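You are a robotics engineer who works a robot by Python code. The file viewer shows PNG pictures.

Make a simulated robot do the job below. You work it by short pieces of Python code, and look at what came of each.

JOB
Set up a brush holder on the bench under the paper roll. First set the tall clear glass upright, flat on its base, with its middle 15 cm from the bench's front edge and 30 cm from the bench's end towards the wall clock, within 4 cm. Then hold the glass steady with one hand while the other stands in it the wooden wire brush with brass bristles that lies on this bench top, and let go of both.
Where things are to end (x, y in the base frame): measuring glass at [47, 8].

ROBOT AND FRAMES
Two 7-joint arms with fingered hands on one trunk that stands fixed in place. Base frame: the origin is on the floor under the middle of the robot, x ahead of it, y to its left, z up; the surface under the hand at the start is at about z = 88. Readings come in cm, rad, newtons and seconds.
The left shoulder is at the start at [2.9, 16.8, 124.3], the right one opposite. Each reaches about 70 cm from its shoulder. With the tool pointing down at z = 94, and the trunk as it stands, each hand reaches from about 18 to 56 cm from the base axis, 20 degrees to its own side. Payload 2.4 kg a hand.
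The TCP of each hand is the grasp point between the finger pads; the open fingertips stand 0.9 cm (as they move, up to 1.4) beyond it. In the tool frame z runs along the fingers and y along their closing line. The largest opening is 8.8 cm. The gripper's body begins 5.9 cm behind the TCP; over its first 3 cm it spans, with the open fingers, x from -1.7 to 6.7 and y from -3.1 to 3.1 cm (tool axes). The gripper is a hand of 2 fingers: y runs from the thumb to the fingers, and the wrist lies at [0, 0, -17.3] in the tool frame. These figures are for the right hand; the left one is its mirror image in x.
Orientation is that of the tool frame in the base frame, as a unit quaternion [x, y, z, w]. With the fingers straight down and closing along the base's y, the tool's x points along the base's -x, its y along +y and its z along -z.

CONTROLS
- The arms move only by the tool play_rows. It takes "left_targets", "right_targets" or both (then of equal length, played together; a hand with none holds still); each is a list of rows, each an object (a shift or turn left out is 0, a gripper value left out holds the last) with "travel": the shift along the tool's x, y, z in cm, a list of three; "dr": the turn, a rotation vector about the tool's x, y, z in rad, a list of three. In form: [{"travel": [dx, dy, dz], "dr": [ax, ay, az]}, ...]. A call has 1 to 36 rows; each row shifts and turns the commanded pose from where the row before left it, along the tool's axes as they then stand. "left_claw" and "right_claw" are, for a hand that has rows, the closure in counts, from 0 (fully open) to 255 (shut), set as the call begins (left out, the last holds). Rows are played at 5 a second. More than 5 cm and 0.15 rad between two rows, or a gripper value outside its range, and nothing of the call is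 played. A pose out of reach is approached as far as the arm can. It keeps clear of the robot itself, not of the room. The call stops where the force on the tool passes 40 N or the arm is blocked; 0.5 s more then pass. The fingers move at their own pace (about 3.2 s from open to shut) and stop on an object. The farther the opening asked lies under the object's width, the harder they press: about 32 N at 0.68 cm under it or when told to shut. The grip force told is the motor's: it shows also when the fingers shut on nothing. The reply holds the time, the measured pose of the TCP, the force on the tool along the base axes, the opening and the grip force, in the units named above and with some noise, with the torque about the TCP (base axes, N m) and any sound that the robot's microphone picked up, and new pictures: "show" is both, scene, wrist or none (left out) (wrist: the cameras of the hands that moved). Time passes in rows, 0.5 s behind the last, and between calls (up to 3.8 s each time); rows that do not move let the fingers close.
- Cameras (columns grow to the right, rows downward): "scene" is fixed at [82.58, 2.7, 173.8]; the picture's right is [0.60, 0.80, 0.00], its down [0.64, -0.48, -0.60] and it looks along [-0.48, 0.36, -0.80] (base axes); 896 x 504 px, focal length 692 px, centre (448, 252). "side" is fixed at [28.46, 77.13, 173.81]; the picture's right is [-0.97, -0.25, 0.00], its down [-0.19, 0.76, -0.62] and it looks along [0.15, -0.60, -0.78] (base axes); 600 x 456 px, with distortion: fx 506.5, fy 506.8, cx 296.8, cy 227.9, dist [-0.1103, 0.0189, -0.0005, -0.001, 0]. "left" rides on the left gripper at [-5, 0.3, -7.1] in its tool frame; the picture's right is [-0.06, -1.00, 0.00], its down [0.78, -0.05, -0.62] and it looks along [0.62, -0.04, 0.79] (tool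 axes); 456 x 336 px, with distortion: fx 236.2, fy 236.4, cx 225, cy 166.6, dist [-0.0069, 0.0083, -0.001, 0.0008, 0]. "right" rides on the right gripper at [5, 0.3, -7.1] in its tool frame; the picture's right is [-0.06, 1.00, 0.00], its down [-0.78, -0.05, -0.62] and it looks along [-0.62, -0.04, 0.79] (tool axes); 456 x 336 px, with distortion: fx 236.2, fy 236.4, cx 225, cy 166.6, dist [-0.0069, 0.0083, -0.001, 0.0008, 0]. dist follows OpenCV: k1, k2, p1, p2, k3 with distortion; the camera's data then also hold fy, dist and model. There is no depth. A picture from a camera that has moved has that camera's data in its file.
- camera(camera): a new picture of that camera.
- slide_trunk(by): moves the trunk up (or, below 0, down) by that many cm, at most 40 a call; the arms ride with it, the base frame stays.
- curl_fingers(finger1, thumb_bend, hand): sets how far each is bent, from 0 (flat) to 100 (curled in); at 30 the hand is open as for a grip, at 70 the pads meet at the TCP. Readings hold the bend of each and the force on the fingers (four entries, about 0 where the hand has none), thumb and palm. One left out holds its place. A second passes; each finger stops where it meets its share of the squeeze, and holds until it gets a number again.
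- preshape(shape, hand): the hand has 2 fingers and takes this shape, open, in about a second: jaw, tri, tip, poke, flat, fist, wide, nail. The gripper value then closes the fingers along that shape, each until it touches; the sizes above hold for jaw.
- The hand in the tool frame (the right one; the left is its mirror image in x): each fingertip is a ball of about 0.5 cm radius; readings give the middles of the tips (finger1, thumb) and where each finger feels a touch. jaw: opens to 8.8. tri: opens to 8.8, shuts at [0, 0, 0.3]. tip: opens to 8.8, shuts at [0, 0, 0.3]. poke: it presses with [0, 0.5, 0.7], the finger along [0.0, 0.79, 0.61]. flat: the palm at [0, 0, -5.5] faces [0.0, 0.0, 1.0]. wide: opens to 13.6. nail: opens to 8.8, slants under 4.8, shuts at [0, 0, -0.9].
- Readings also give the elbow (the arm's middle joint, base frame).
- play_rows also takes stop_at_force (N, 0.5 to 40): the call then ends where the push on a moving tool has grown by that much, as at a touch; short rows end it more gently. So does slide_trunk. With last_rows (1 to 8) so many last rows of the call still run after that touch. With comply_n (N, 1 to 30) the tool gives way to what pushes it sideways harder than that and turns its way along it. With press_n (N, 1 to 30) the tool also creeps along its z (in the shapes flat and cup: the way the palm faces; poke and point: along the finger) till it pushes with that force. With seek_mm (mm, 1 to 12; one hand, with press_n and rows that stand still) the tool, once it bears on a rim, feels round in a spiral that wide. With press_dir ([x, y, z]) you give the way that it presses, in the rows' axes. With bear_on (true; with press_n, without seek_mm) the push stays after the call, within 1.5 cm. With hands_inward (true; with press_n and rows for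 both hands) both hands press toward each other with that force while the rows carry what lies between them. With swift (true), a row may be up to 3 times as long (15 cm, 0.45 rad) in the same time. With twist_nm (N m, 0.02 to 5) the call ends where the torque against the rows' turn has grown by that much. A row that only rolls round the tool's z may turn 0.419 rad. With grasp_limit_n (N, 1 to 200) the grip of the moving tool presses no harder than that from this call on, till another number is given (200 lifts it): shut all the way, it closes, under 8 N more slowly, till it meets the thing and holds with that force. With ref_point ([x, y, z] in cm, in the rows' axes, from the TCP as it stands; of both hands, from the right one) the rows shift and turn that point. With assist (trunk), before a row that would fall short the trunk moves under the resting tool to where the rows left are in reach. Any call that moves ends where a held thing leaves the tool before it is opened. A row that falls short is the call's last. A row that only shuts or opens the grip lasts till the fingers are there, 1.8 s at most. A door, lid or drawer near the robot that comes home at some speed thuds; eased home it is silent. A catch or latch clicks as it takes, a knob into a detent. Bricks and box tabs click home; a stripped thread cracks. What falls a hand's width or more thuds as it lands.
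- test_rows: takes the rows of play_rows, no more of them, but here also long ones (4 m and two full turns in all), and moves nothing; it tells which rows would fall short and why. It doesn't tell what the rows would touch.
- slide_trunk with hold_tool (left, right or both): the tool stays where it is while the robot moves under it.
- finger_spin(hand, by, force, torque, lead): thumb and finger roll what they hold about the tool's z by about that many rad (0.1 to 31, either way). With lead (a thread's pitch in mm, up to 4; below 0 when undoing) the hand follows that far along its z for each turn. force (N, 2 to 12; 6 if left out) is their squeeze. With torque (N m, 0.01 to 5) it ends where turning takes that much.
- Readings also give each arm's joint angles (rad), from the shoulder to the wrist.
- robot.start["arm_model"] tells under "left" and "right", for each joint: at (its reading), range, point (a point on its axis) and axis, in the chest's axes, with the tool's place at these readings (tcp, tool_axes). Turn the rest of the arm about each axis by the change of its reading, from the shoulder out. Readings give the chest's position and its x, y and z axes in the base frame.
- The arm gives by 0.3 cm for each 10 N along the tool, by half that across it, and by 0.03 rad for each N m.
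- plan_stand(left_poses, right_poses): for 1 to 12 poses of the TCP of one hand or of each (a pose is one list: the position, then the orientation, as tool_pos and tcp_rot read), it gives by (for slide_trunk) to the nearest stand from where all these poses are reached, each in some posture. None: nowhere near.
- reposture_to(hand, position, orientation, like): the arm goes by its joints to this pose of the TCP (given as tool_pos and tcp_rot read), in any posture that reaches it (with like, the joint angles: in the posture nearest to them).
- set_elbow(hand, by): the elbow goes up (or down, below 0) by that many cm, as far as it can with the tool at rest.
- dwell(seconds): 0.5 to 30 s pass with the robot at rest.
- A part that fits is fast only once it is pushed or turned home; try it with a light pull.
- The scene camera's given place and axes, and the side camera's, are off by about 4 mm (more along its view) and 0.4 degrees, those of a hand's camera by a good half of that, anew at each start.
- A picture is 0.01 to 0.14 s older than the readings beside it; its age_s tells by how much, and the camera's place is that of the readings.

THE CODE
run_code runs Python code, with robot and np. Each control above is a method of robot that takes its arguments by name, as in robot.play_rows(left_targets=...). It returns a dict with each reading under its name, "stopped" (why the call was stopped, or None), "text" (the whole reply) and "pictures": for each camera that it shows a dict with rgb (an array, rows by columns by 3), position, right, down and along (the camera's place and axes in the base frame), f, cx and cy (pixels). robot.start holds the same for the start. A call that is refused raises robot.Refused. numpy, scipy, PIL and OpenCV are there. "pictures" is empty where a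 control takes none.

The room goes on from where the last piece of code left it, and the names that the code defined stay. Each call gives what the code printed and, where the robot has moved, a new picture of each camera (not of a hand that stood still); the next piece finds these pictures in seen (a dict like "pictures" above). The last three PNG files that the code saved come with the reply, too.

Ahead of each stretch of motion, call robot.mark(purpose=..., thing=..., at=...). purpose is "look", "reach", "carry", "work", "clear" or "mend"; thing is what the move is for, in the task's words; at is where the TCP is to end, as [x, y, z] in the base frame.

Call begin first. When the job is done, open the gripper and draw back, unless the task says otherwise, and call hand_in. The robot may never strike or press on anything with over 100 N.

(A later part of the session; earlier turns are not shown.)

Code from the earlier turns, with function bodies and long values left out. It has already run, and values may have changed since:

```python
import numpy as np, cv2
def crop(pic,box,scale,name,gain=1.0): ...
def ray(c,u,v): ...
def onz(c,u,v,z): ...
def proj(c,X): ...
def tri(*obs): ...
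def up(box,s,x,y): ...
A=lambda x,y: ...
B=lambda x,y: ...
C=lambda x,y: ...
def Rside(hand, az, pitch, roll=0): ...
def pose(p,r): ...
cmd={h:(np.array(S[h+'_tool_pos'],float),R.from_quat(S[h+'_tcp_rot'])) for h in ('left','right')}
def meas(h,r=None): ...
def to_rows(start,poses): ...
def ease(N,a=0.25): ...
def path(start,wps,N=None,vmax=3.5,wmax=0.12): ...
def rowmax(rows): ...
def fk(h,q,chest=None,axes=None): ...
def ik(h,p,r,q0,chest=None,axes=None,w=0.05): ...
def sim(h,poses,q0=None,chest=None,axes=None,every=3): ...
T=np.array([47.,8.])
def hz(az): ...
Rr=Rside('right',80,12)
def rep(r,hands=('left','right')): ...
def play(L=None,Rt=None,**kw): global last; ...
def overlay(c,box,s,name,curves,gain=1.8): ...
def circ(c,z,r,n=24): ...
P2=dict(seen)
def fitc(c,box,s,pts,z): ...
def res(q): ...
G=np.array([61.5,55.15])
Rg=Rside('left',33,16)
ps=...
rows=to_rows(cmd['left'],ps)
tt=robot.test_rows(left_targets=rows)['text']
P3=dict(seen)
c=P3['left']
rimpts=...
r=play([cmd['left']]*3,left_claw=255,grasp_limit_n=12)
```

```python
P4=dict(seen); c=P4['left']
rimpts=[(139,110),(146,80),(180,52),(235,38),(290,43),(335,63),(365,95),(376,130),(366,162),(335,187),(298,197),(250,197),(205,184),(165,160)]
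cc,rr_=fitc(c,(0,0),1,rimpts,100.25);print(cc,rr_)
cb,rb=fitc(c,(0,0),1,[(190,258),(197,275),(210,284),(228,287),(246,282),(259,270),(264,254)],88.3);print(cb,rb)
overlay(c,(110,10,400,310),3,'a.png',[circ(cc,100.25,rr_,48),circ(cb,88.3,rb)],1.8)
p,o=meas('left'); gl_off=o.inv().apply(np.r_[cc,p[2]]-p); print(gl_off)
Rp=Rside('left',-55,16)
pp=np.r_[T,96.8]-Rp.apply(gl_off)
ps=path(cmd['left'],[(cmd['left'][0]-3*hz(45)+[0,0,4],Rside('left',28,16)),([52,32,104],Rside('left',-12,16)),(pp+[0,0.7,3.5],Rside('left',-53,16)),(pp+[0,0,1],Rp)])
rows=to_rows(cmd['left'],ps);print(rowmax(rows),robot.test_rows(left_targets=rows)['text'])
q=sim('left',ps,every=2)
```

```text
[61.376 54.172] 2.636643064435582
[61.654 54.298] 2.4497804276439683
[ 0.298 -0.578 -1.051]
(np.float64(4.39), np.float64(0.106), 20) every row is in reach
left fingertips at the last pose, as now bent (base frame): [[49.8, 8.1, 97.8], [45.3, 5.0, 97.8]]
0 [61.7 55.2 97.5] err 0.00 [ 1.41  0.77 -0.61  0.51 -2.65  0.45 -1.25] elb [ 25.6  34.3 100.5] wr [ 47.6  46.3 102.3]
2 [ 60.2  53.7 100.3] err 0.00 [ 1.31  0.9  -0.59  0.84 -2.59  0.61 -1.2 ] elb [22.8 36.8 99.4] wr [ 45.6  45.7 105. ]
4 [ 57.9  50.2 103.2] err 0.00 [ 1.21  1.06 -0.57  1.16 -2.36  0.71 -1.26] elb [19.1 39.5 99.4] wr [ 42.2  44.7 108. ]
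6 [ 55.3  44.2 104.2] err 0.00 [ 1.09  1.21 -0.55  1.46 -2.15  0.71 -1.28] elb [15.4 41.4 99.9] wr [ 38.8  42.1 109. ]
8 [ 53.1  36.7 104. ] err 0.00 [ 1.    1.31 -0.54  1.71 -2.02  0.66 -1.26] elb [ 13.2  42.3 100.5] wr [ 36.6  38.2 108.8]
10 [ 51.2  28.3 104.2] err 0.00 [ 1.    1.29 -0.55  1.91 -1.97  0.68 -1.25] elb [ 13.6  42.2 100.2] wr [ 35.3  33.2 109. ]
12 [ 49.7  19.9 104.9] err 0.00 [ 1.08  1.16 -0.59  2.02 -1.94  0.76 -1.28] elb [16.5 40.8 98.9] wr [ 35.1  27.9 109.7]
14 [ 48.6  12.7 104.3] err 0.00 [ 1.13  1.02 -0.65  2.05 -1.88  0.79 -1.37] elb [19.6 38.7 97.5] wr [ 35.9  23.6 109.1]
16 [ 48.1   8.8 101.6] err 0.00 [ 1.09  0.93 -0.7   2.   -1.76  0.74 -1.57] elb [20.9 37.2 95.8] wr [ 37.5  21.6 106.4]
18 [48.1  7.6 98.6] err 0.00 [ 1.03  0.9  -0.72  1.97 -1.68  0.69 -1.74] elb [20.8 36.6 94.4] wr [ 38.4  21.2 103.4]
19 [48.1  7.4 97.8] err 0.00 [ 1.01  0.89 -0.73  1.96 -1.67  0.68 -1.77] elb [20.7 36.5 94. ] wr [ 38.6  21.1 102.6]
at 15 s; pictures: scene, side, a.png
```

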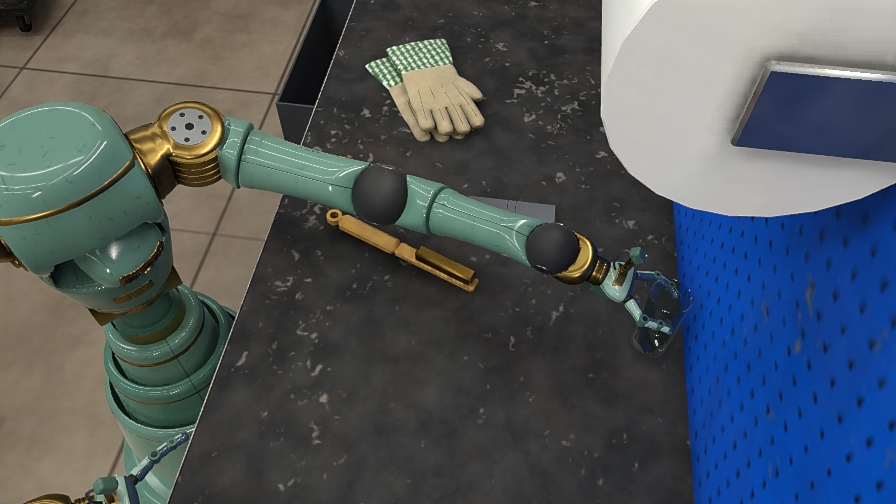

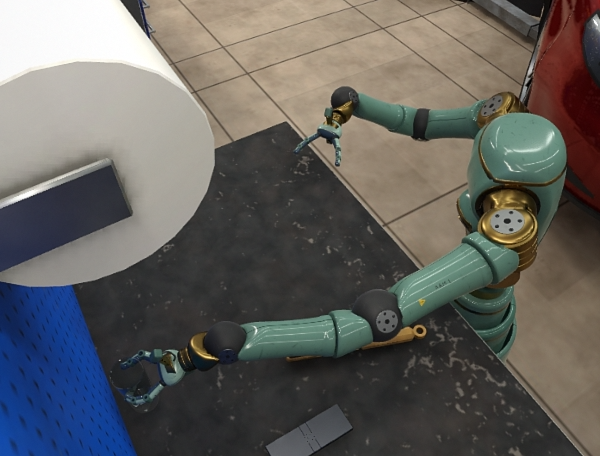

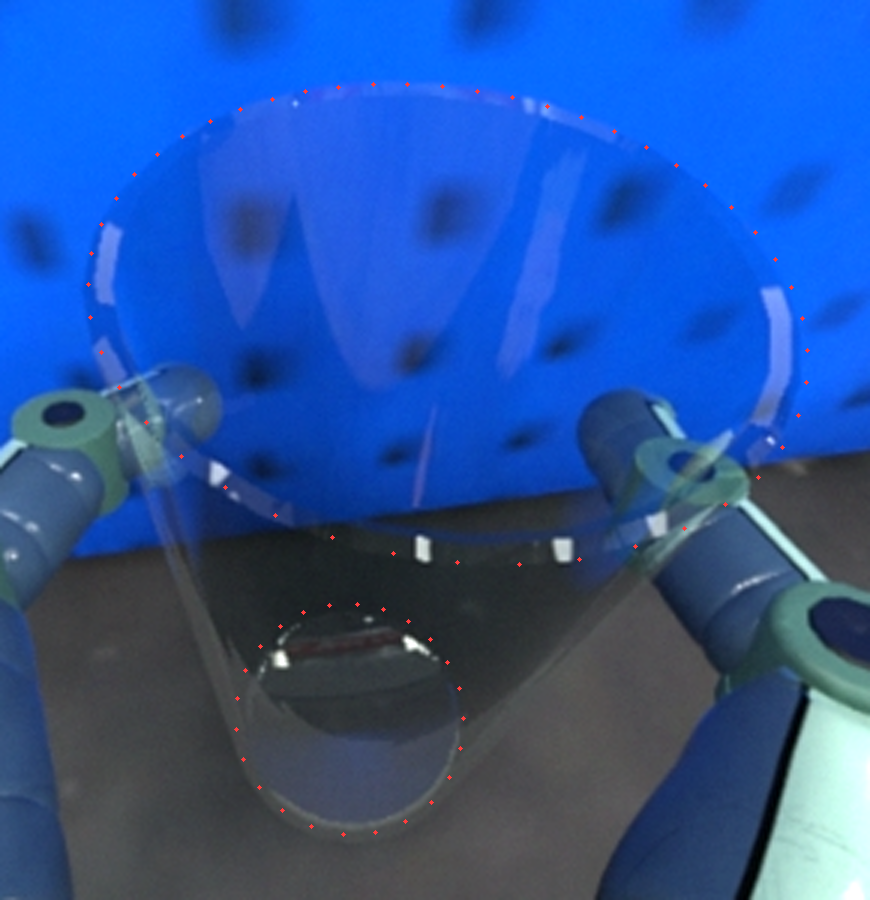

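```python
robot.mark(purpose='carry',thing='tall clear glass',at=[float(v) for v in pp])
ps=path(cmd['left'],[(cmd['left'][0]-0.4*hz(36)+[0,0,1.2],Rg),(cmd['left'][0]-3.5*hz(50)+[0,0,2.5],Rside('left',28,16))],vmax=1.3)
r=play(ps)
if r['stopped'] is None and r['left_grasp_force']>8 and r['left_opening']>2.5:
    r=robot.slide_trunk(by=12,hold_tool='right'); last=r
    cmd['left']=(cmd['left'][0]+[0,0,12],cmd['left'][1]); rep(r)
```

```text
t 17.0 stopped None chest [3.68, 0.04, 104.33] [0.9907, -0.0001, -0.136]
left pos [59.62 52.53 99.58] cmd [59.75 52.8  99.3 ] rot err [-0.004  0.004  0.005] F [0.0, 0.0, -1.4] Tq [0.0, 0.0, -0.02] open 3.99 grip 11.8
   q [1.213, 0.958, -0.569, 1.011, -2.634, 0.665, -1.084] elbow [21.19, 38.21, 98.19] ff [11.8, 0.0, 0.0, 0.1, 13.2, 0.0] tips [[0.06, 2.0, 0.37], [0.0, -3.5, 0.25]] {'left_touch': [[-0.01, 1.78, 0.19], [0.02, -3.2, -0.08]], "left joints allow a turn about the tool's z of": [3.142, -4.538]}
right pos [44.82 -3.94 95.52] cmd [44.92 -3.82 95.5 ] rot err [-0.001 -0.001  0.004] F [0.3, -0.8, 0.1] Tq [-0.01, 0.03, -0.01] open 8.81 grip 0.1
   q [0.805, 0.59, -0.421, 1.803, 1.815, -1.1, 0.792] elbow [21.58, -30.67, 87.35] ff [0.1, 0.0, 0.0, 0.0, 0.1, 0.0] tips [[0.0, 4.92, 0.35], [0.04, -4.94, 0.31]] {}
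t 19.4 stopped None chest [2.13, 0.02, 116.1] [0.9975, -0.0001, -0.0706]
left pos [ 59.71  52.63 111.24] cmd [ 59.75  52.8  111.3 ] rot err [-0.003  0.002  0.   ] F [0.3, -0.3, -0.2] Tq [0.03, 0.0, 0.0] open 3.99 grip 11.5
   q [1.274, 0.913, -0.728, 0.853, -2.592, 0.586, -1.082] elbow [21.24, 37.25, 111.72] ff [11.8, 0.0, 0.0, 0.0, 13.1, 0.1] tips [[0.06, 2.0, 0.37], [0.0, -3.5, 0.25]] {'left_touch': [[-0.01, 1.77, 0.24], [0.02, -3.16, -0.11]]}
right pos [44.85 -3.92 95.52] cmd [44.92 -3.82 95.5 ] rot err [ 0.    -0.     0.001] F [-0.4, -0.8, -0.3] Tq [0.02, 0.02, 0.0] open 8.81 grip 0.0
   q [0.574, 0.485, -0.452, 1.517, 1.848, -1.096, 0.36] elbow [17.97, -28.26, 95.94] ff [0.0, 0.1, 0.0, 0.0, 0.1, 0.1] tips [[0.0, 4.92, 0.35], [0.04, -4.94, 0.31]] {}
at 19 s; pictures: scene, left, side
```

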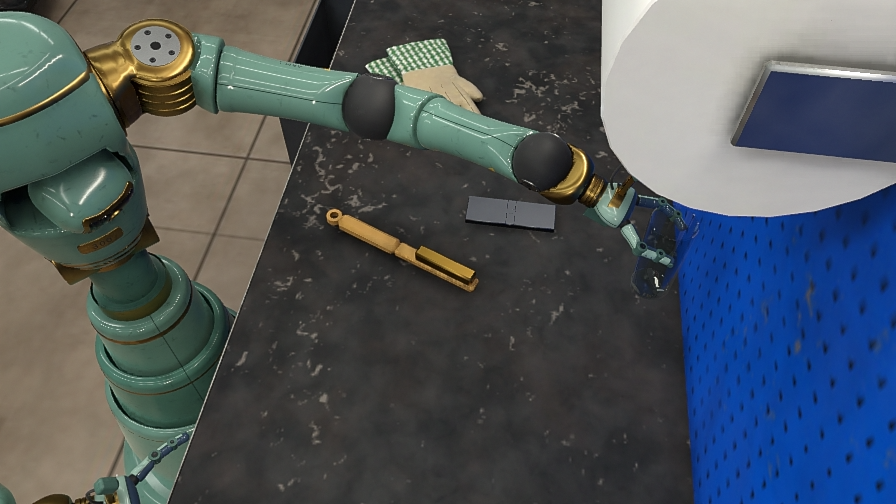

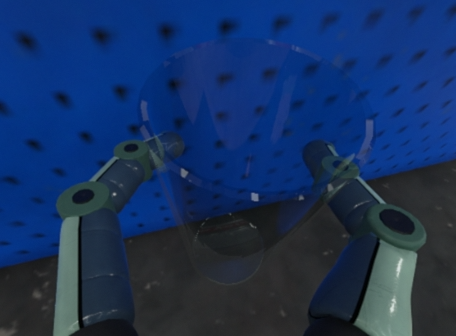

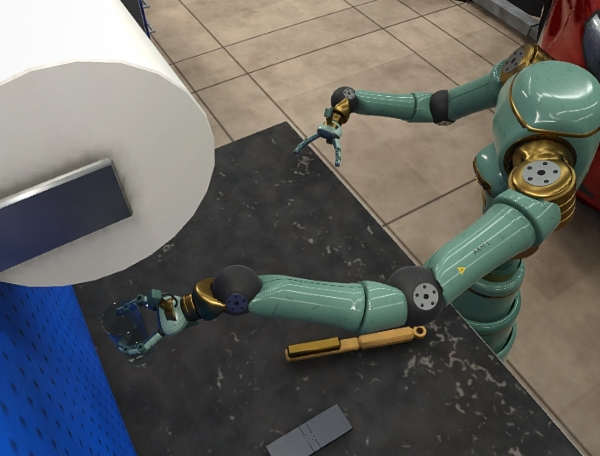

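```python
T=np.array([46.8,8.1])
Rp=Rside('left',-52,15)
pp=np.r_[T,96.8]-Rp.apply(gl_off); pp[2]=96.8
ps=path(cmd['left'],[([52.5,28,106.5],Rside('left',-18,16)),(pp+[0.2,1.8,3.6],Rside('left',-49,15)),(pp+[0,0,1.0],Rp)])
ps=ps+[ps[-1]]*3
rows=to_rows(cmd['left'],ps);tt=robot.test_rows(left_targets=rows)['text'];print(rowmax(rows),tt)
q=sim('left',ps,every=4)
if tt.startswith('every row'):
    robot.mark(purpose='carry',thing='tall clear glass',at=[float(v) for v in pp])
    r=play(ps)
```

```text
(np.float64(3.79), np.float64(0.106), 21) every row is in reach
left fingertips at the last pose, as now bent (base frame): [[49.7, 8.3, 97.7], [45.3, 5.0, 97.7]]
0 [ 59.5  52.  111.1] err 0.00 [ 1.27  0.92 -0.73  0.86 -2.55  0.57 -1.12] elb [ 21.1  37.  111.4] wr [ 44.6  44.6 115.9]
4 [ 56.8  43.  109. ] err 0.00 [ 1.01  1.13 -0.74  1.37 -2.38  0.53 -1.05] elb [ 15.5  40.3 110. ] wr [ 40.4  40.4 113.8]
8 [ 52.9  29.6 106.7] err 0.00 [ 0.91  1.24 -0.84  1.74 -2.17  0.38 -1.17] elb [ 13.   41.5 110.3] wr [ 36.9  34.  111.5]
12 [ 49.3  15.4 104.4] err 0.00 [ 0.94  1.12 -0.98  1.93 -2.05  0.33 -1.36] elb [ 15.4  39.9 108.3] wr [ 36.   25.5 108.9]
16 [48.   8.1 98.5] err 0.00 [ 0.94  0.94 -1.13  1.81 -1.54  0.24 -2.03] elb [ 18.2  37.  105.4] wr [ 37.5  21.1 103. ]
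20 [47.9  7.6 97.8] err 0.00 [ 0.91  0.92 -1.11  1.79 -1.5   0.24 -2.1 ] elb [ 18.3  36.6 104.7] wr [ 37.6  20.8 102.3]
t 23.7 stopped None chest [2.12, 0.01, 116.23] [0.9975, 0.0, -0.0706]
left pos [47.8   7.37 97.92] cmd [47.93  7.59 97.8 ] rot err [0.002 0.001 0.001] F [-0.5, 0.1, -1.0] Tq [0.0, -0.01, -0.01] open 3.99 grip 12.1
   q [1.047, 0.951, -1.299, 1.819, -1.543, 0.147, -1.993] elbow [19.06, 37.25, 106.86] ff [11.9, 0.1, 0.0, 0.1, 13.3, 0.0] tips [[0.06, 2.0, 0.37], [0.0, -3.5, 0.25]] {'left_mean force': [-0.28, -0.17, -0.67], 'left_touch': [[0.04, 1.84, 0.26], [0.06, -3.09, -0.21]], "left joints allow a turn about the tool's z of": [0.873, -6.283]}
right pos [44.63 -3.98 95.57] cmd [44.92 -3.82 95.5 ] rot err [ 0.001 -0.001  0.002] F [-0.4, -0.3, -0.7] Tq [0.0, -0.02, 0.02] open 8.81 grip 0.0
   q [0.576, 0.487, -0.452, 1.52, 1.848, -1.096, 0.365] elbow [17.85, -28.28, 96.12] ff [0.0, 0.0, 0.1, 0.1, 0.0, 0.1] tips [[0.0, 4.92, 0.35], [0.04, -4.94, 0.31]] {'right_mean force': [-0.1, 0.21, -0.27]}
at 24 s; pictures: scene, left, side
```

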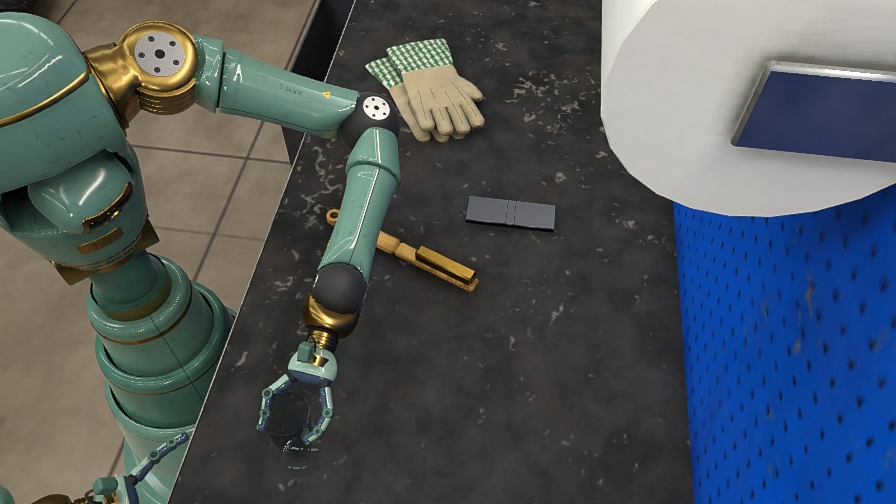

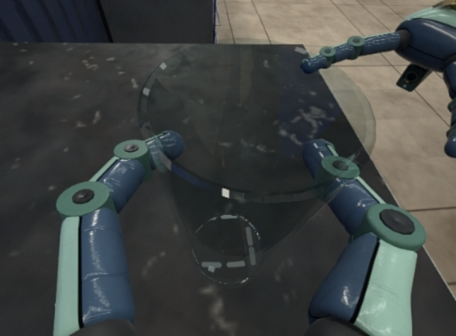

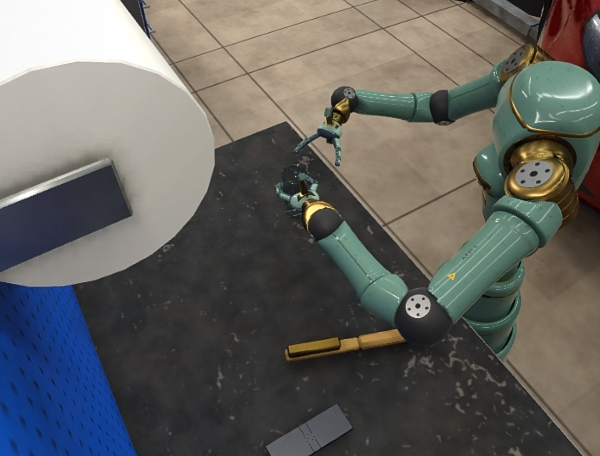

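```python
P5=dict(seen)
rc=robot.camera(camera='right'); print(rc.keys()); P5['right']=rc['pictures']['right']
p,o=meas('left'); g=(p+o.apply(gl_off))[:2]; print(g)
cv=[circ(g,101.3,2.66),circ(g,89.3,2.45)]
overlay(P5['scene'],(245,375,345,480),8,'a.png',cv,2)
overlay(P5['right'],(100,0,356,200),4,'b.png',cv,2)
overlay(P5['left'],(110,10,400,310),3,'c.png',cv,2)
```

```text
dict_keys(['stopped', 'text', 'taken', 'pictures'])
[46.672  7.874]
at 24 s; pictures: a.png, b.png, c.png
```

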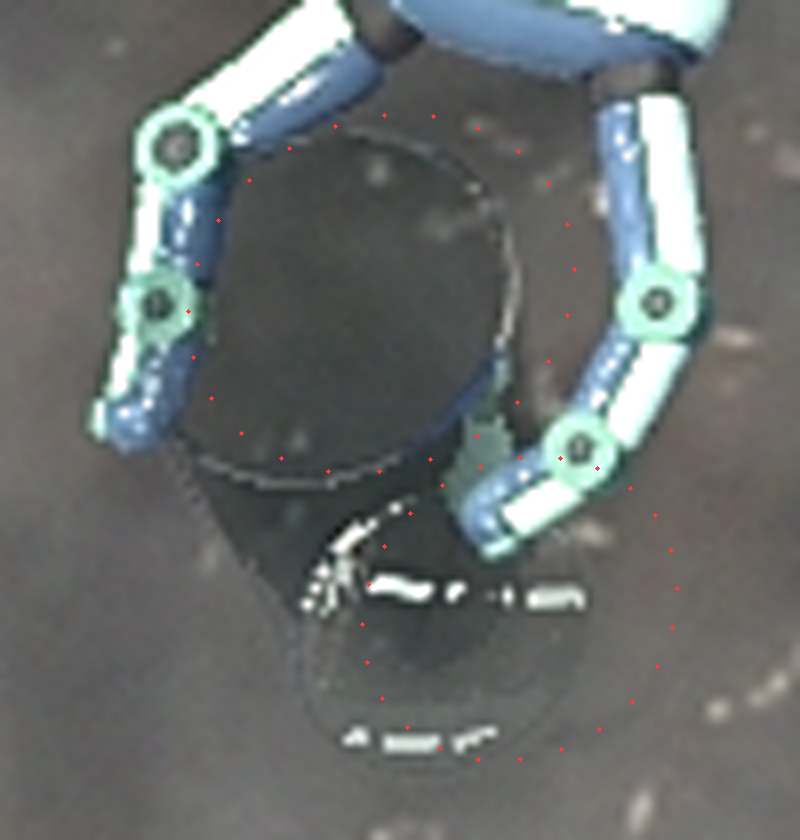

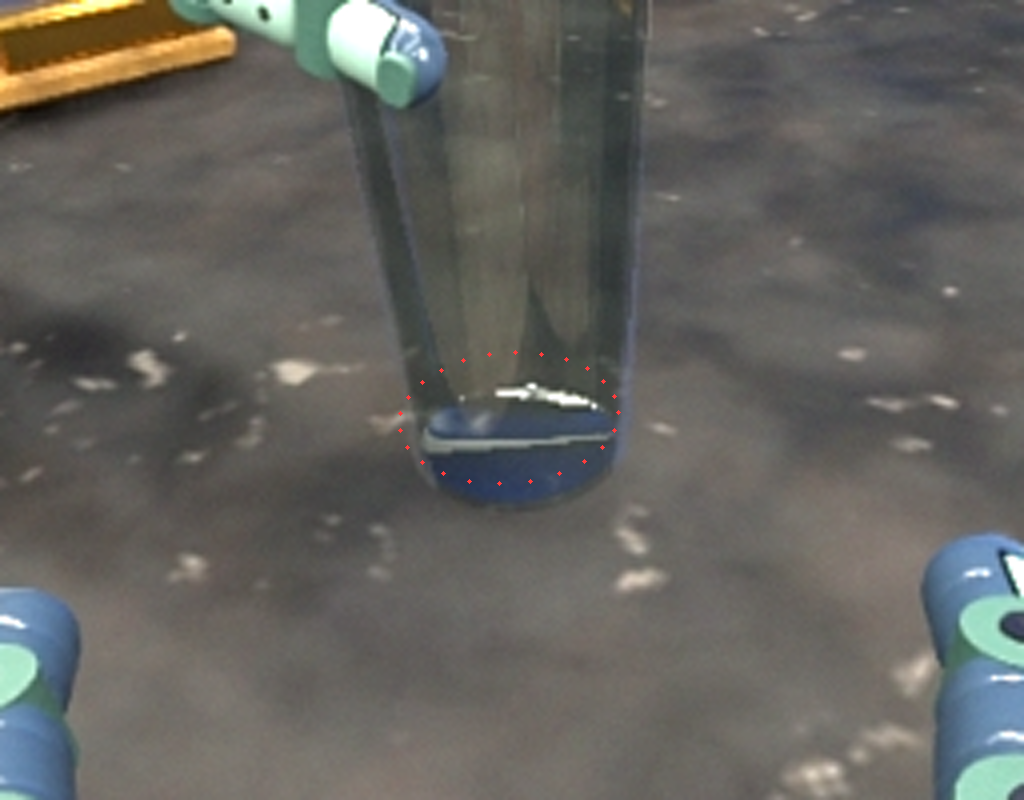

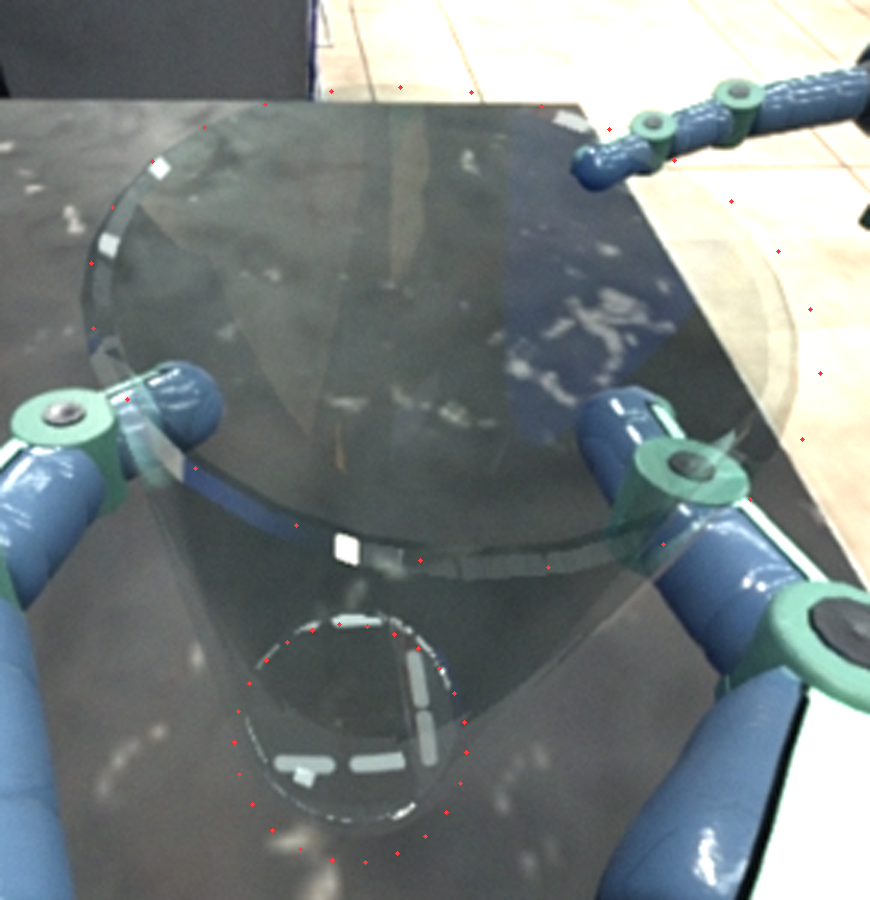

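```python
r=robot.dwell(seconds=1.5); print({k:v for k,v in r.items() if 'force' in k and 'left' in k})
Rp=Rside('left',-52,17.3)
robot.mark(purpose='carry',thing='tall clear glass',at=[float(v) for v in pp])
ps=[(pp+[0,0,0.65],Rside('left',-52,16.3)),(pp+[0,0,0.35],Rp)]+[(pp+[0,0,z],Rp) for z in (0.15,0,-0.12,-0.24,-0.36,-0.48,-0.6)]
r=play(ps,stop_at_force=2.5)
print(r['text'][:300])
```

```text
{'left_ft_force': [0.2, -0.4, -1.1], 'left_mean force': [0.09, -0.08, -0.72], 'left_grasp_force': 11.7, 'left_finger forces': [11.9, 0.0, 0.0, 0.0, 13.3, 0.0]}
t 27.0 stopped stopped in row 6 (left hand): the force on the tool changed by as much as was asked; the commanded pose now lies on the row's line, as far along as the tool got chest [2.1, 0.01, 116.23] [0.9975, 0.0, -0.0705]
left pos [47.84  7.34 96.99] cmd [47.84  7.34 96.99] rot err [0. 0. 0.] F [0.8, 0.5, 1.2] Tq [0.0, -0.02, -0.03] open 3.99 grip 11.5
   q [1.052, 0.942, -1.318, 1.801, -1.58, 0.162, -1.96] elbow [19.27, 37.05, 106.76] ff [12.1, 0.0, 0.0, 0.0, 13.2, 0.1] tips [[0.06, 2.0, 0.37], [0.0, -3.5, 0.25]] {'left_touch': [[0.02, 1.83, 0.24], [0.05, -3.26, -0.16]], "left joints allow a turn about the tool's z of": [1.047, -6.283]}
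right pos [44.64 -3.96 95.58] cmd [44.92 -3.82 95.5 ] rot err [ 0.001 -0.001 -0.002] F [-0.3, 0.7, -0.5] Tq [0.01, 0.01, 0.0] open 8.81 grip 0.0
   q [0.578, 0.487, -0.452, 1.518, 1.848, -1.096, 0.365] elbow [17.85, -28.28, 96.12] ff [0.0, 0.0, 0.0, 0.1, 0.0, 0.0] tips [[0.0, 4.92, 0.35], [0.04, -4.94, 0.31]] {}
time_s: 27.0
left_tool_pos: [47.84, 7.34, 96.99]
left_tcp_rot: [0.352, 0.723, -0.26, 0.535]
left_ft_force: [0.8, 0.5, 1.2]
left_ft_torque: [0.0, -0.02, -0.03]
left_opening: 3.99
left_grasp_force: 11.5
left_shape: jaw
left_bend: [57.0, 47.0]
left_finger forces: [12.1, 0.0, 0.0, 0.0, 13.2, 0.1]
left_f
at 27 s; pictures: scene, left, side
```

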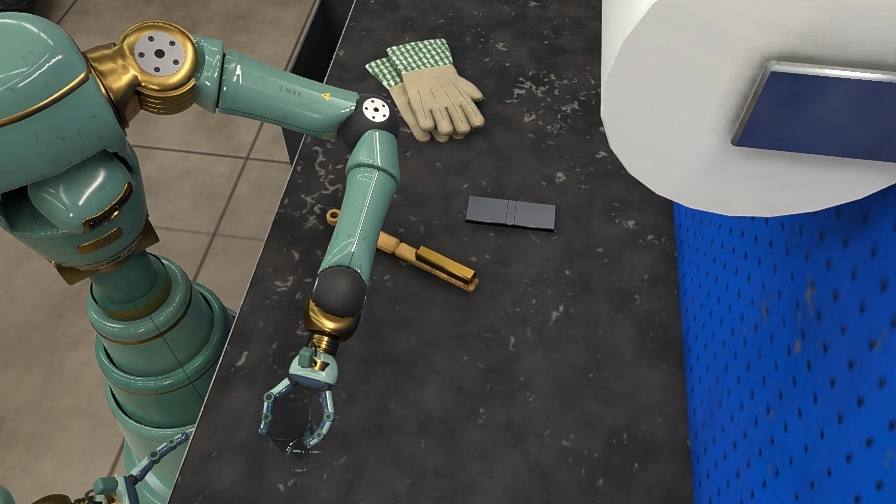

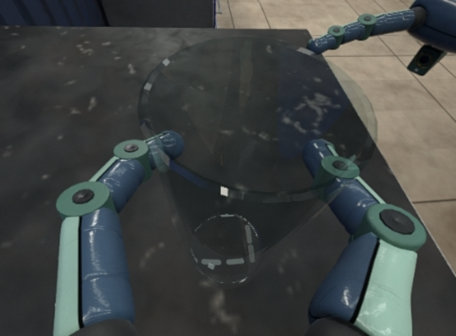

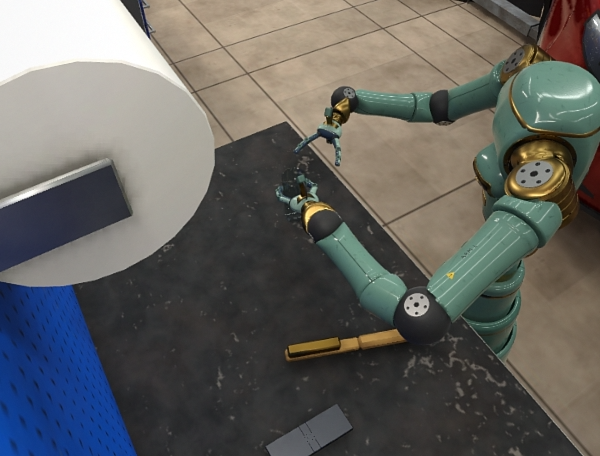

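```python
cmd['left']=(pp+[0,0,0.05],Rp)
robot.mark(purpose='clear',thing='tall clear glass',at=[float(v) for v in pp-7*hz(-52)+[0,0,3]])
r=play([cmd['left']],left_claw=0)
P6={k:robot.camera(camera=k)['pictures'][k] for k in ('scene','side','left','right')}
cv=[circ(g,100.25,2.66),circ(g,88.3,2.45)]
overlay(P6['right'],(100,0,356,200),4,'b.png',cv,2)
overlay(P6['left'],(110,10,400,310),3,'c.png',cv,2)
```

```text
t 28.2 stopped None chest [2.11, 0.01, 116.23] [0.9975, 0.0, -0.0706]
left pos [47.84  7.33 96.97] cmd [47.93  7.59 96.85] rot err [-0.004 -0.002  0.003] F [-0.7, 0.7, -0.1] Tq [0.0, -0.01, 0.02] open 8.62 grip 0.1
   q [1.052, 0.942, -1.318, 1.801, -1.58, 0.162, -1.958] elbow [19.27, 37.05, 106.76] ff [0.0, 0.0, 0.1, 0.0, 0.1, 0.0] tips [[0.01, 5.01, 0.33], [0.05, -4.99, 0.33]] {'left_mean force': [0.23, 0.27, 0.41], "left joints allow a turn about the tool's z of": [1.047, -6.283]}
right pos [44.63 -3.97 95.57] cmd [44.92 -3.82 95.5 ] rot err [ 0.002 -0.002  0.002] F [-0.1, 0.2, 0.4] Tq [0.0, -0.01, 0.0] open 8.81 grip 0.0
   q [0.576, 0.487, -0.452, 1.52, 1.848, -1.096, 0.365] elbow [17.85, -28.28, 96.12] ff [0.0, 0.0, 0.0, 0.0, 0.0, 0.0] tips [[0.0, 4.92, 0.35], [0.04, -4.94, 0.31]] {'right_mean force': [-0.18, 0.1, 0.1]}
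at 28 s; pictures: scene, left, side, b.png, c.png
```

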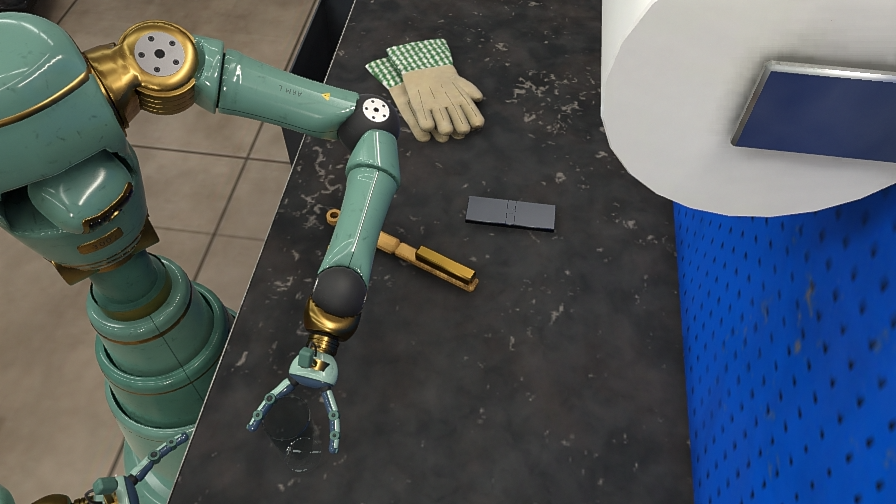

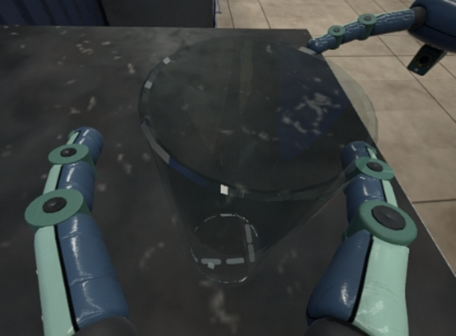

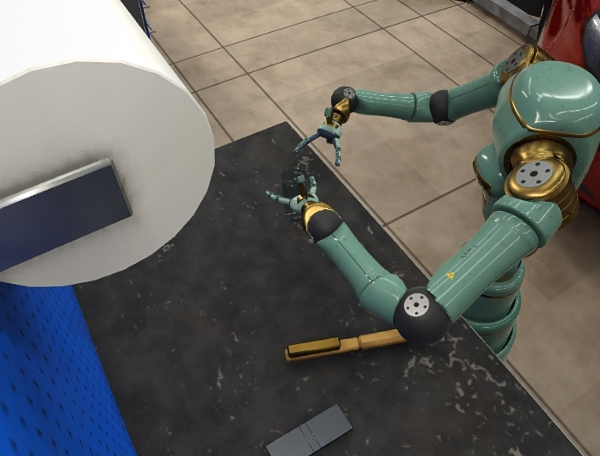

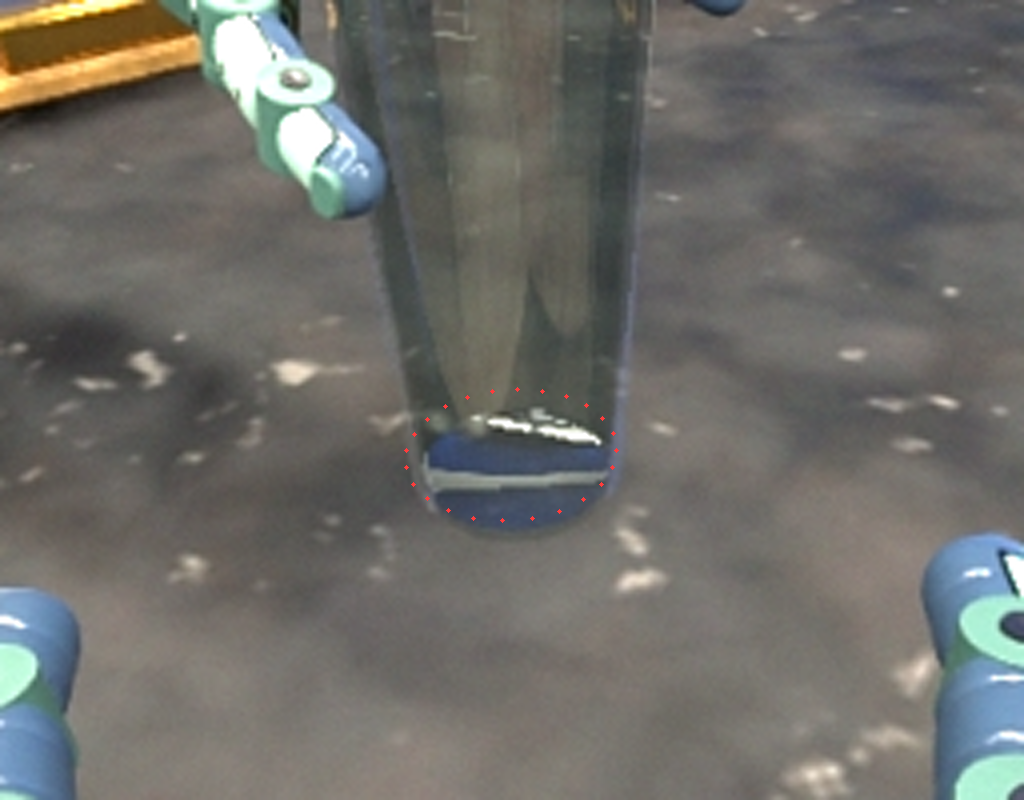

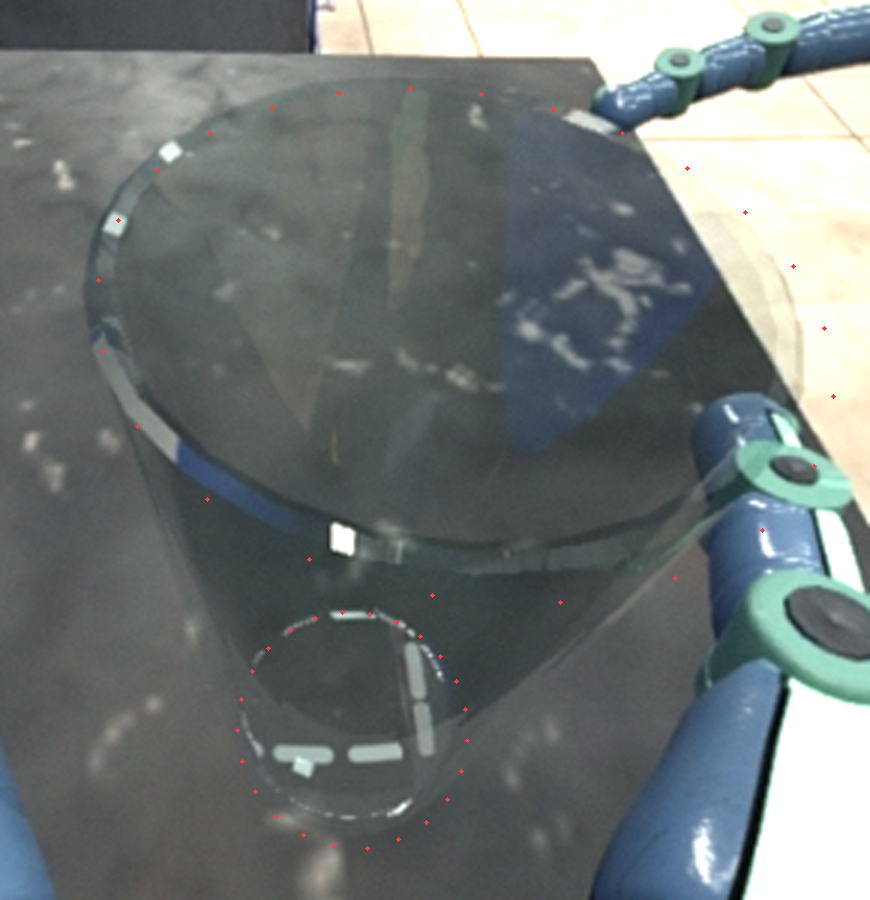

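```python
print(fitc(P6['right'],(100,0),4,[(418,490),(440,520),(475,536),(515,540),(560,533),(595,513),(616,480)],88.3))
print(fitc(P6['left'],(110,10),3,[(83,290),(100,215),(160,145),(280,92),(410,75),(570,105),(740,220),(795,310),(800,410),(640,570),(490,577),(340,556),(180,477),(100,370)],100.25))
g=np.array([46.75,7.65])
ringc=np.array([16.9,30.2]); baz=23.9
bg=np.r_[ringc,0]+(15.0-1.2)*hz(baz); print('brush grip',bg)
Rb=Rside('left',baz,90)
p0=cmd['left'][0]
psL=path(cmd['left'],[(p0-3.2*hz(-50)+[0,0,0.8],Rside('left',-52,21)),(p0-7*hz(-52)+[0,0,1.8],Rside('left',-48,30)),([34.5,28,99.5],Rside('left',-10,72)),(bg+[0,0,95.5],Rb)],vmax=3.2,wmax=0.125)
N=len(psL)
pRg=np.r_[g,94.5]+0.6*hz(80)+0.2*Rr.apply([0,1,0])+[0.2,0.1,0]
psR=[cmd['right']]*4+path(cmd['right'],[(pRg,Rr)],N=N-4)
rl,rr=to_rows(cmd['left'],psL),to_rows(cmd['right'],psR)
print(rowmax(rl),rowmax(rr),robot.test_rows(left_targets=rl,right_targets=rr)['text'])
q=sim('left',psL,every=2);q2=sim('right',psR,every=6)
for (p,o),(p2,o2) in zip(psL,psR):
    tips=p+o.apply([[0,4.9,.3],[0,-4.9,.3]]); t2=p2+o2.apply([[0,4.9,.3],[0,-4.9,.3]])
    print((np.linalg.norm(tips[:,:2]-g,axis=1)-3.2).round(1),(np.linalg.norm(t2[:,:2]-g,axis=1)-3.2).round(1),np.linalg.norm(tips[:,None]-t2[None],axis=2).min().round(1))
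```

```text
(array([46.655,  7.029]), np.float64(2.263565202473946))
(array([46.876,  7.829]), np.float64(2.6788625399771737))
brush grip [29.517 35.791  0.   ]
(np.float64(2.55), np.float64(0.124), 20) (np.float64(0.98), np.float64(0.0), 20) every row is in reach
left fingertips at the last pose, as now bent (base frame): [[27.4, 40.2, 95.2], [31.5, 31.1, 95.2]]
right fingertips at the last pose, as now bent (base frame): [[51.9, 7.7, 94.5], [42.2, 9.3, 94.6]]
0 [47.4  8.2 97. ] err 0.00 [ 1.04  0.96 -1.29  1.8  -1.5   0.2  -2.04] elb [ 18.7  37.3 106.9] wr [ 37.3  21.1 102.4]
2 [45.6 10.4 97.8] err 0.00 [ 1.07  1.08 -1.3   1.91 -1.6   0.26 -1.89] elb [ 16.9  39.1 108.7] wr [ 35.6  23.  104.3]
4 [43.  14.1 98.9] err 0.00 [ 1.1   1.22 -1.26  2.07 -1.85  0.48 -1.52] elb [ 14.2  41.1 111. ] wr [ 32.9  24.7 108.2]
6 [40.3 18.2 99.8] err 0.00 [ 1.16  1.36 -1.23  2.19 -1.87  0.71 -1.3 ] elb [ 11.4  42.5 113.2] wr [ 30.5  26.2 111.6]
8 [ 38.   22.  100.2] err 0.00 [ 1.21  1.44 -1.2   2.24 -1.82  0.94 -1.17] elb [  9.6  43.1 114.6] wr [ 29.2  27.4 114.1]
10 [ 35.9  25.6 100. ] err 0.00 [ 1.25  1.48 -1.18  2.23 -1.77  1.17 -1.08] elb [  8.8  43.3 115.3] wr [ 28.9  28.3 115.6]
12 [34.  28.8 99.2] err 0.00 [ 1.26  1.5  -1.19  2.2  -1.74  1.34 -0.98] elb [  8.2  43.4 115.5] wr [ 29.2  29.5 115.8]
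14 [32.1 31.8 97.9] err 0.00 [ 1.23  1.55 -1.21  2.14 -1.69  1.4  -0.86] elb [  7.   43.6 115.9] wr [ 29.2  31.9 115. ]
16 [30.6 34.1 96.6] err 0.00 [ 1.21  1.58 -1.24  2.08 -1.65  1.43 -0.78] elb [  6.3  43.6 116. ] wr [ 29.4  34.1 113.8]
18 [29.7 35.5 95.7] err 0.00 [ 1.19  1.59 -1.25  2.03 -1.63  1.44 -0.73] elb [  6.   43.7 116.1] wr [ 29.5  35.4 113. ]
19 [29.5 35.8 95.5] err 0.00 [ 1.19  1.59 -1.26  2.02 -1.62  1.44 -0.72] elb [  5.9  43.7 116.1] wr [ 29.5  35.8 112.8]
0 [44.9 -3.8 95.5] err 0.00 [ 0.59  0.47 -0.46  1.49  1.84 -1.1   0.36] elb [ 18.3 -28.1  96. ] wr [ 42.  -20.5  99.1]
6 [45.2 -2.5 95.4] err 0.00 [ 0.61  0.44 -0.48  1.47  1.82 -1.08  0.37] elb [ 18.7 -27.3  95.9] wr [ 42.2 -19.1  99. ]
12 [46.3  3.2 94.9] err 0.00 [ 0.67  0.3  -0.57  1.39  1.73 -1.    0.39] elb [ 20.5 -23.6  95.8] wr [ 43.3 -13.5  98.5]
18 [47.2  8.1 94.5] err 0.00 [ 0.73  0.18 -0.63  1.27  1.67 -0.94  0.38] elb [ 22.  -20.1  96.3] wr [44.3 -8.6 98.1]
19 [47.3  8.3 94.5] err 0.00 [ 0.73  0.17 -0.63  1.26  1.67 -0.94  0.38] elb [ 22.1 -19.9  96.3] wr [44.3 -8.4 98.1]
[2.6 0.9] [9.2 9.1] 8.5
[2.6 1. ] [9.2 9.1] 9.2
[3.1 1.7] [9.2 9.1] 10.3
[4.4 2.9] [9.2 9.1] 11.7
[6.4 4.5] [9.  8.8] 13.3
[8.9 6.2] [8.6 8.4] 14.9
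[11.5  8. ] [8.  7.8] 16.3
[14.   9.7] [7.2 7. ] 17.5
[16.5 11.4] [6.4 6.1] 18.4
[18.9 13.1] [5.6 5.3] 19.3
[21.2 14.7] [4.8 4.5] 20.1
[23.4 16.3] [4.1 3.7] 20.9
[25.5 17.8] [3.5 3. ] 21.6
[27.5 19.2] [2.9 2.4] 22.2
[29.5 20.7] [2.5 1.9] 22.8
[31.2 22. ] [2.2 1.5] 23.3
[32.5 23.1] [2.1 1.4] 23.7
[33.6 24. ] [2.1 1.3] 24.0
[34.3 24.6] [2.1 1.4] 24.3
[34.7 24.9] [2.2 1.4] 24.5
at 28 s; pictures: scene, side
```

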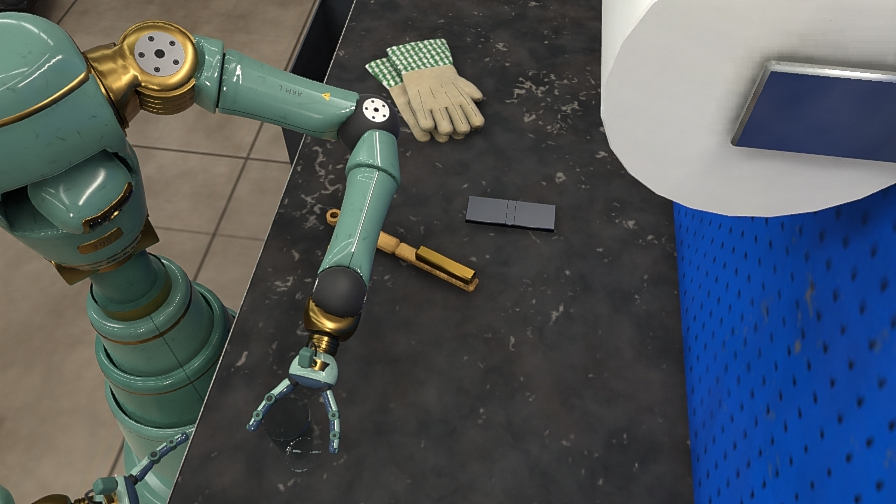

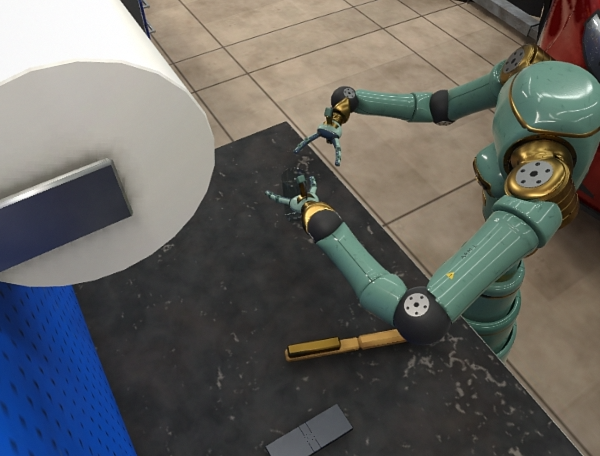

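```python
robot.mark(purpose='reach',thing='wooden wire brush (left hand), tall clear glass (right hand)',at=[float(v) for v in bg+[0,0,89.5]])
r=play(psL,psR)
```

```text
t 32.6 stopped None chest [1.95, 0.25, 116.24] [0.9975, -0.0001, -0.07]
left pos [29.41 35.65 95.47] cmd [29.52 35.79 95.5 ] rot err [ 0.004 -0.007  0.002] F [-0.8, 1.0, 0.4] Tq [0.0, -0.01, 0.01] open 8.71 grip 0.1
   q [1.159, 1.606, -1.222, 2.056, -1.625, 1.443, -0.695] elbow [5.75, 43.58, 116.14] ff [0.0, 0.1, 0.0, 0.0, 0.0, 0.0] tips [[0.01, 5.01, 0.33], [0.05, -4.99, 0.33]] {"left joints allow a turn about the tool's z of": [2.269, -3.665]}
right pos [47.01  8.17 94.58] cmd [47.25  8.31 94.5 ] rot err [-0.001 -0.001  0.   ] F [-0.1, -0.4, -0.8] Tq [0.02, 0.01, -0.01] open 8.81 grip 0.0
   q [0.714, 0.185, -0.616, 1.304, 1.66, -0.946, 0.394] elbow [21.64, -20.23, 96.16] ff [0.0, 0.0, 0.1, 0.0, 0.0, 0.1] tips [[0.0, 4.92, 0.35], [0.04, -4.94, 0.31]] {"right joints allow a turn about the tool's z of": [2.618, -3.316]}
at 33 s; pictures: scene, right, left, side
```

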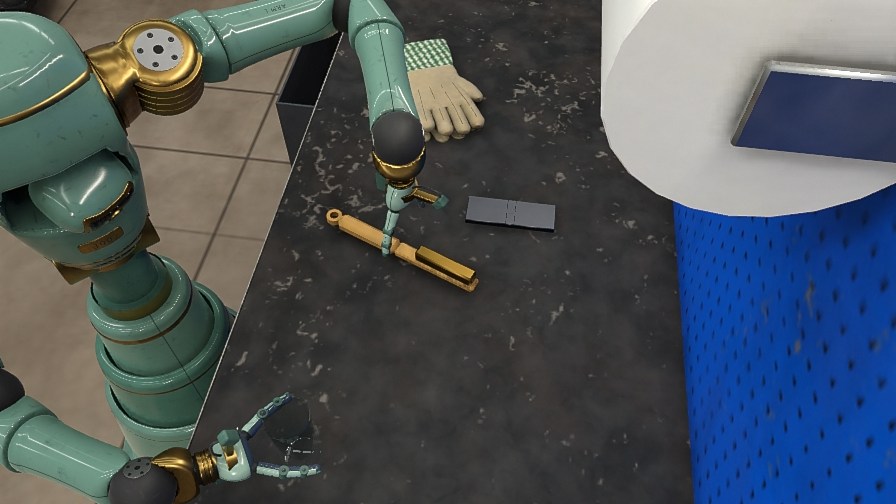

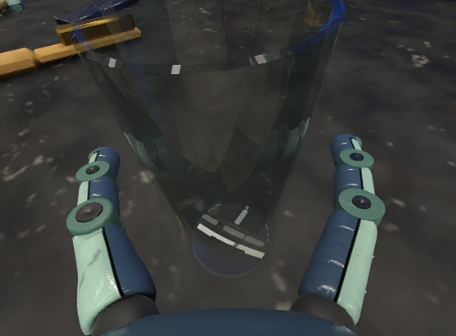

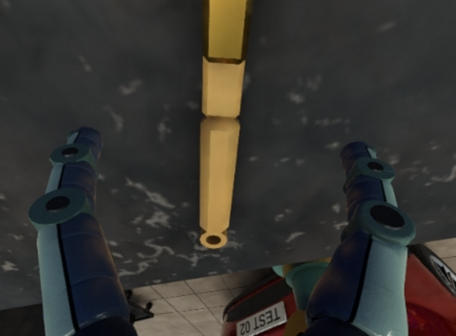

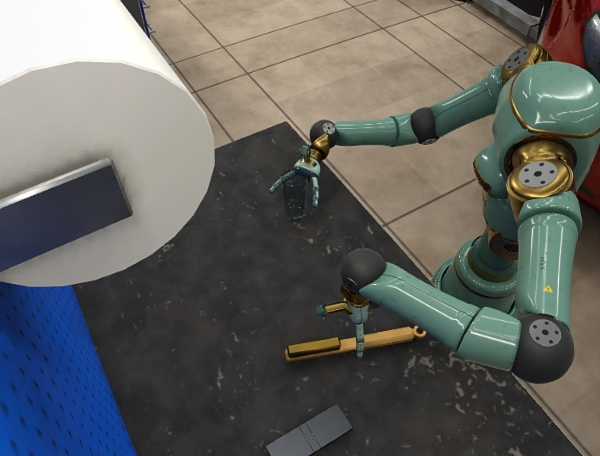

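```python
P7=dict(seen)
crop(P7['left'],(170,0,280,260),5,'a.png',1.3)
overlay(P7['right'],(50,0,380,300),3,'b.png',[circ(g,100.25,2.68,48),circ(g,88.3,2.45)],1.8)
crop(P2['right'],(0,0,170,60),6,'c.png',1.5)
```

```text
at 33 s; pictures: a.png, b.png, c.png
```

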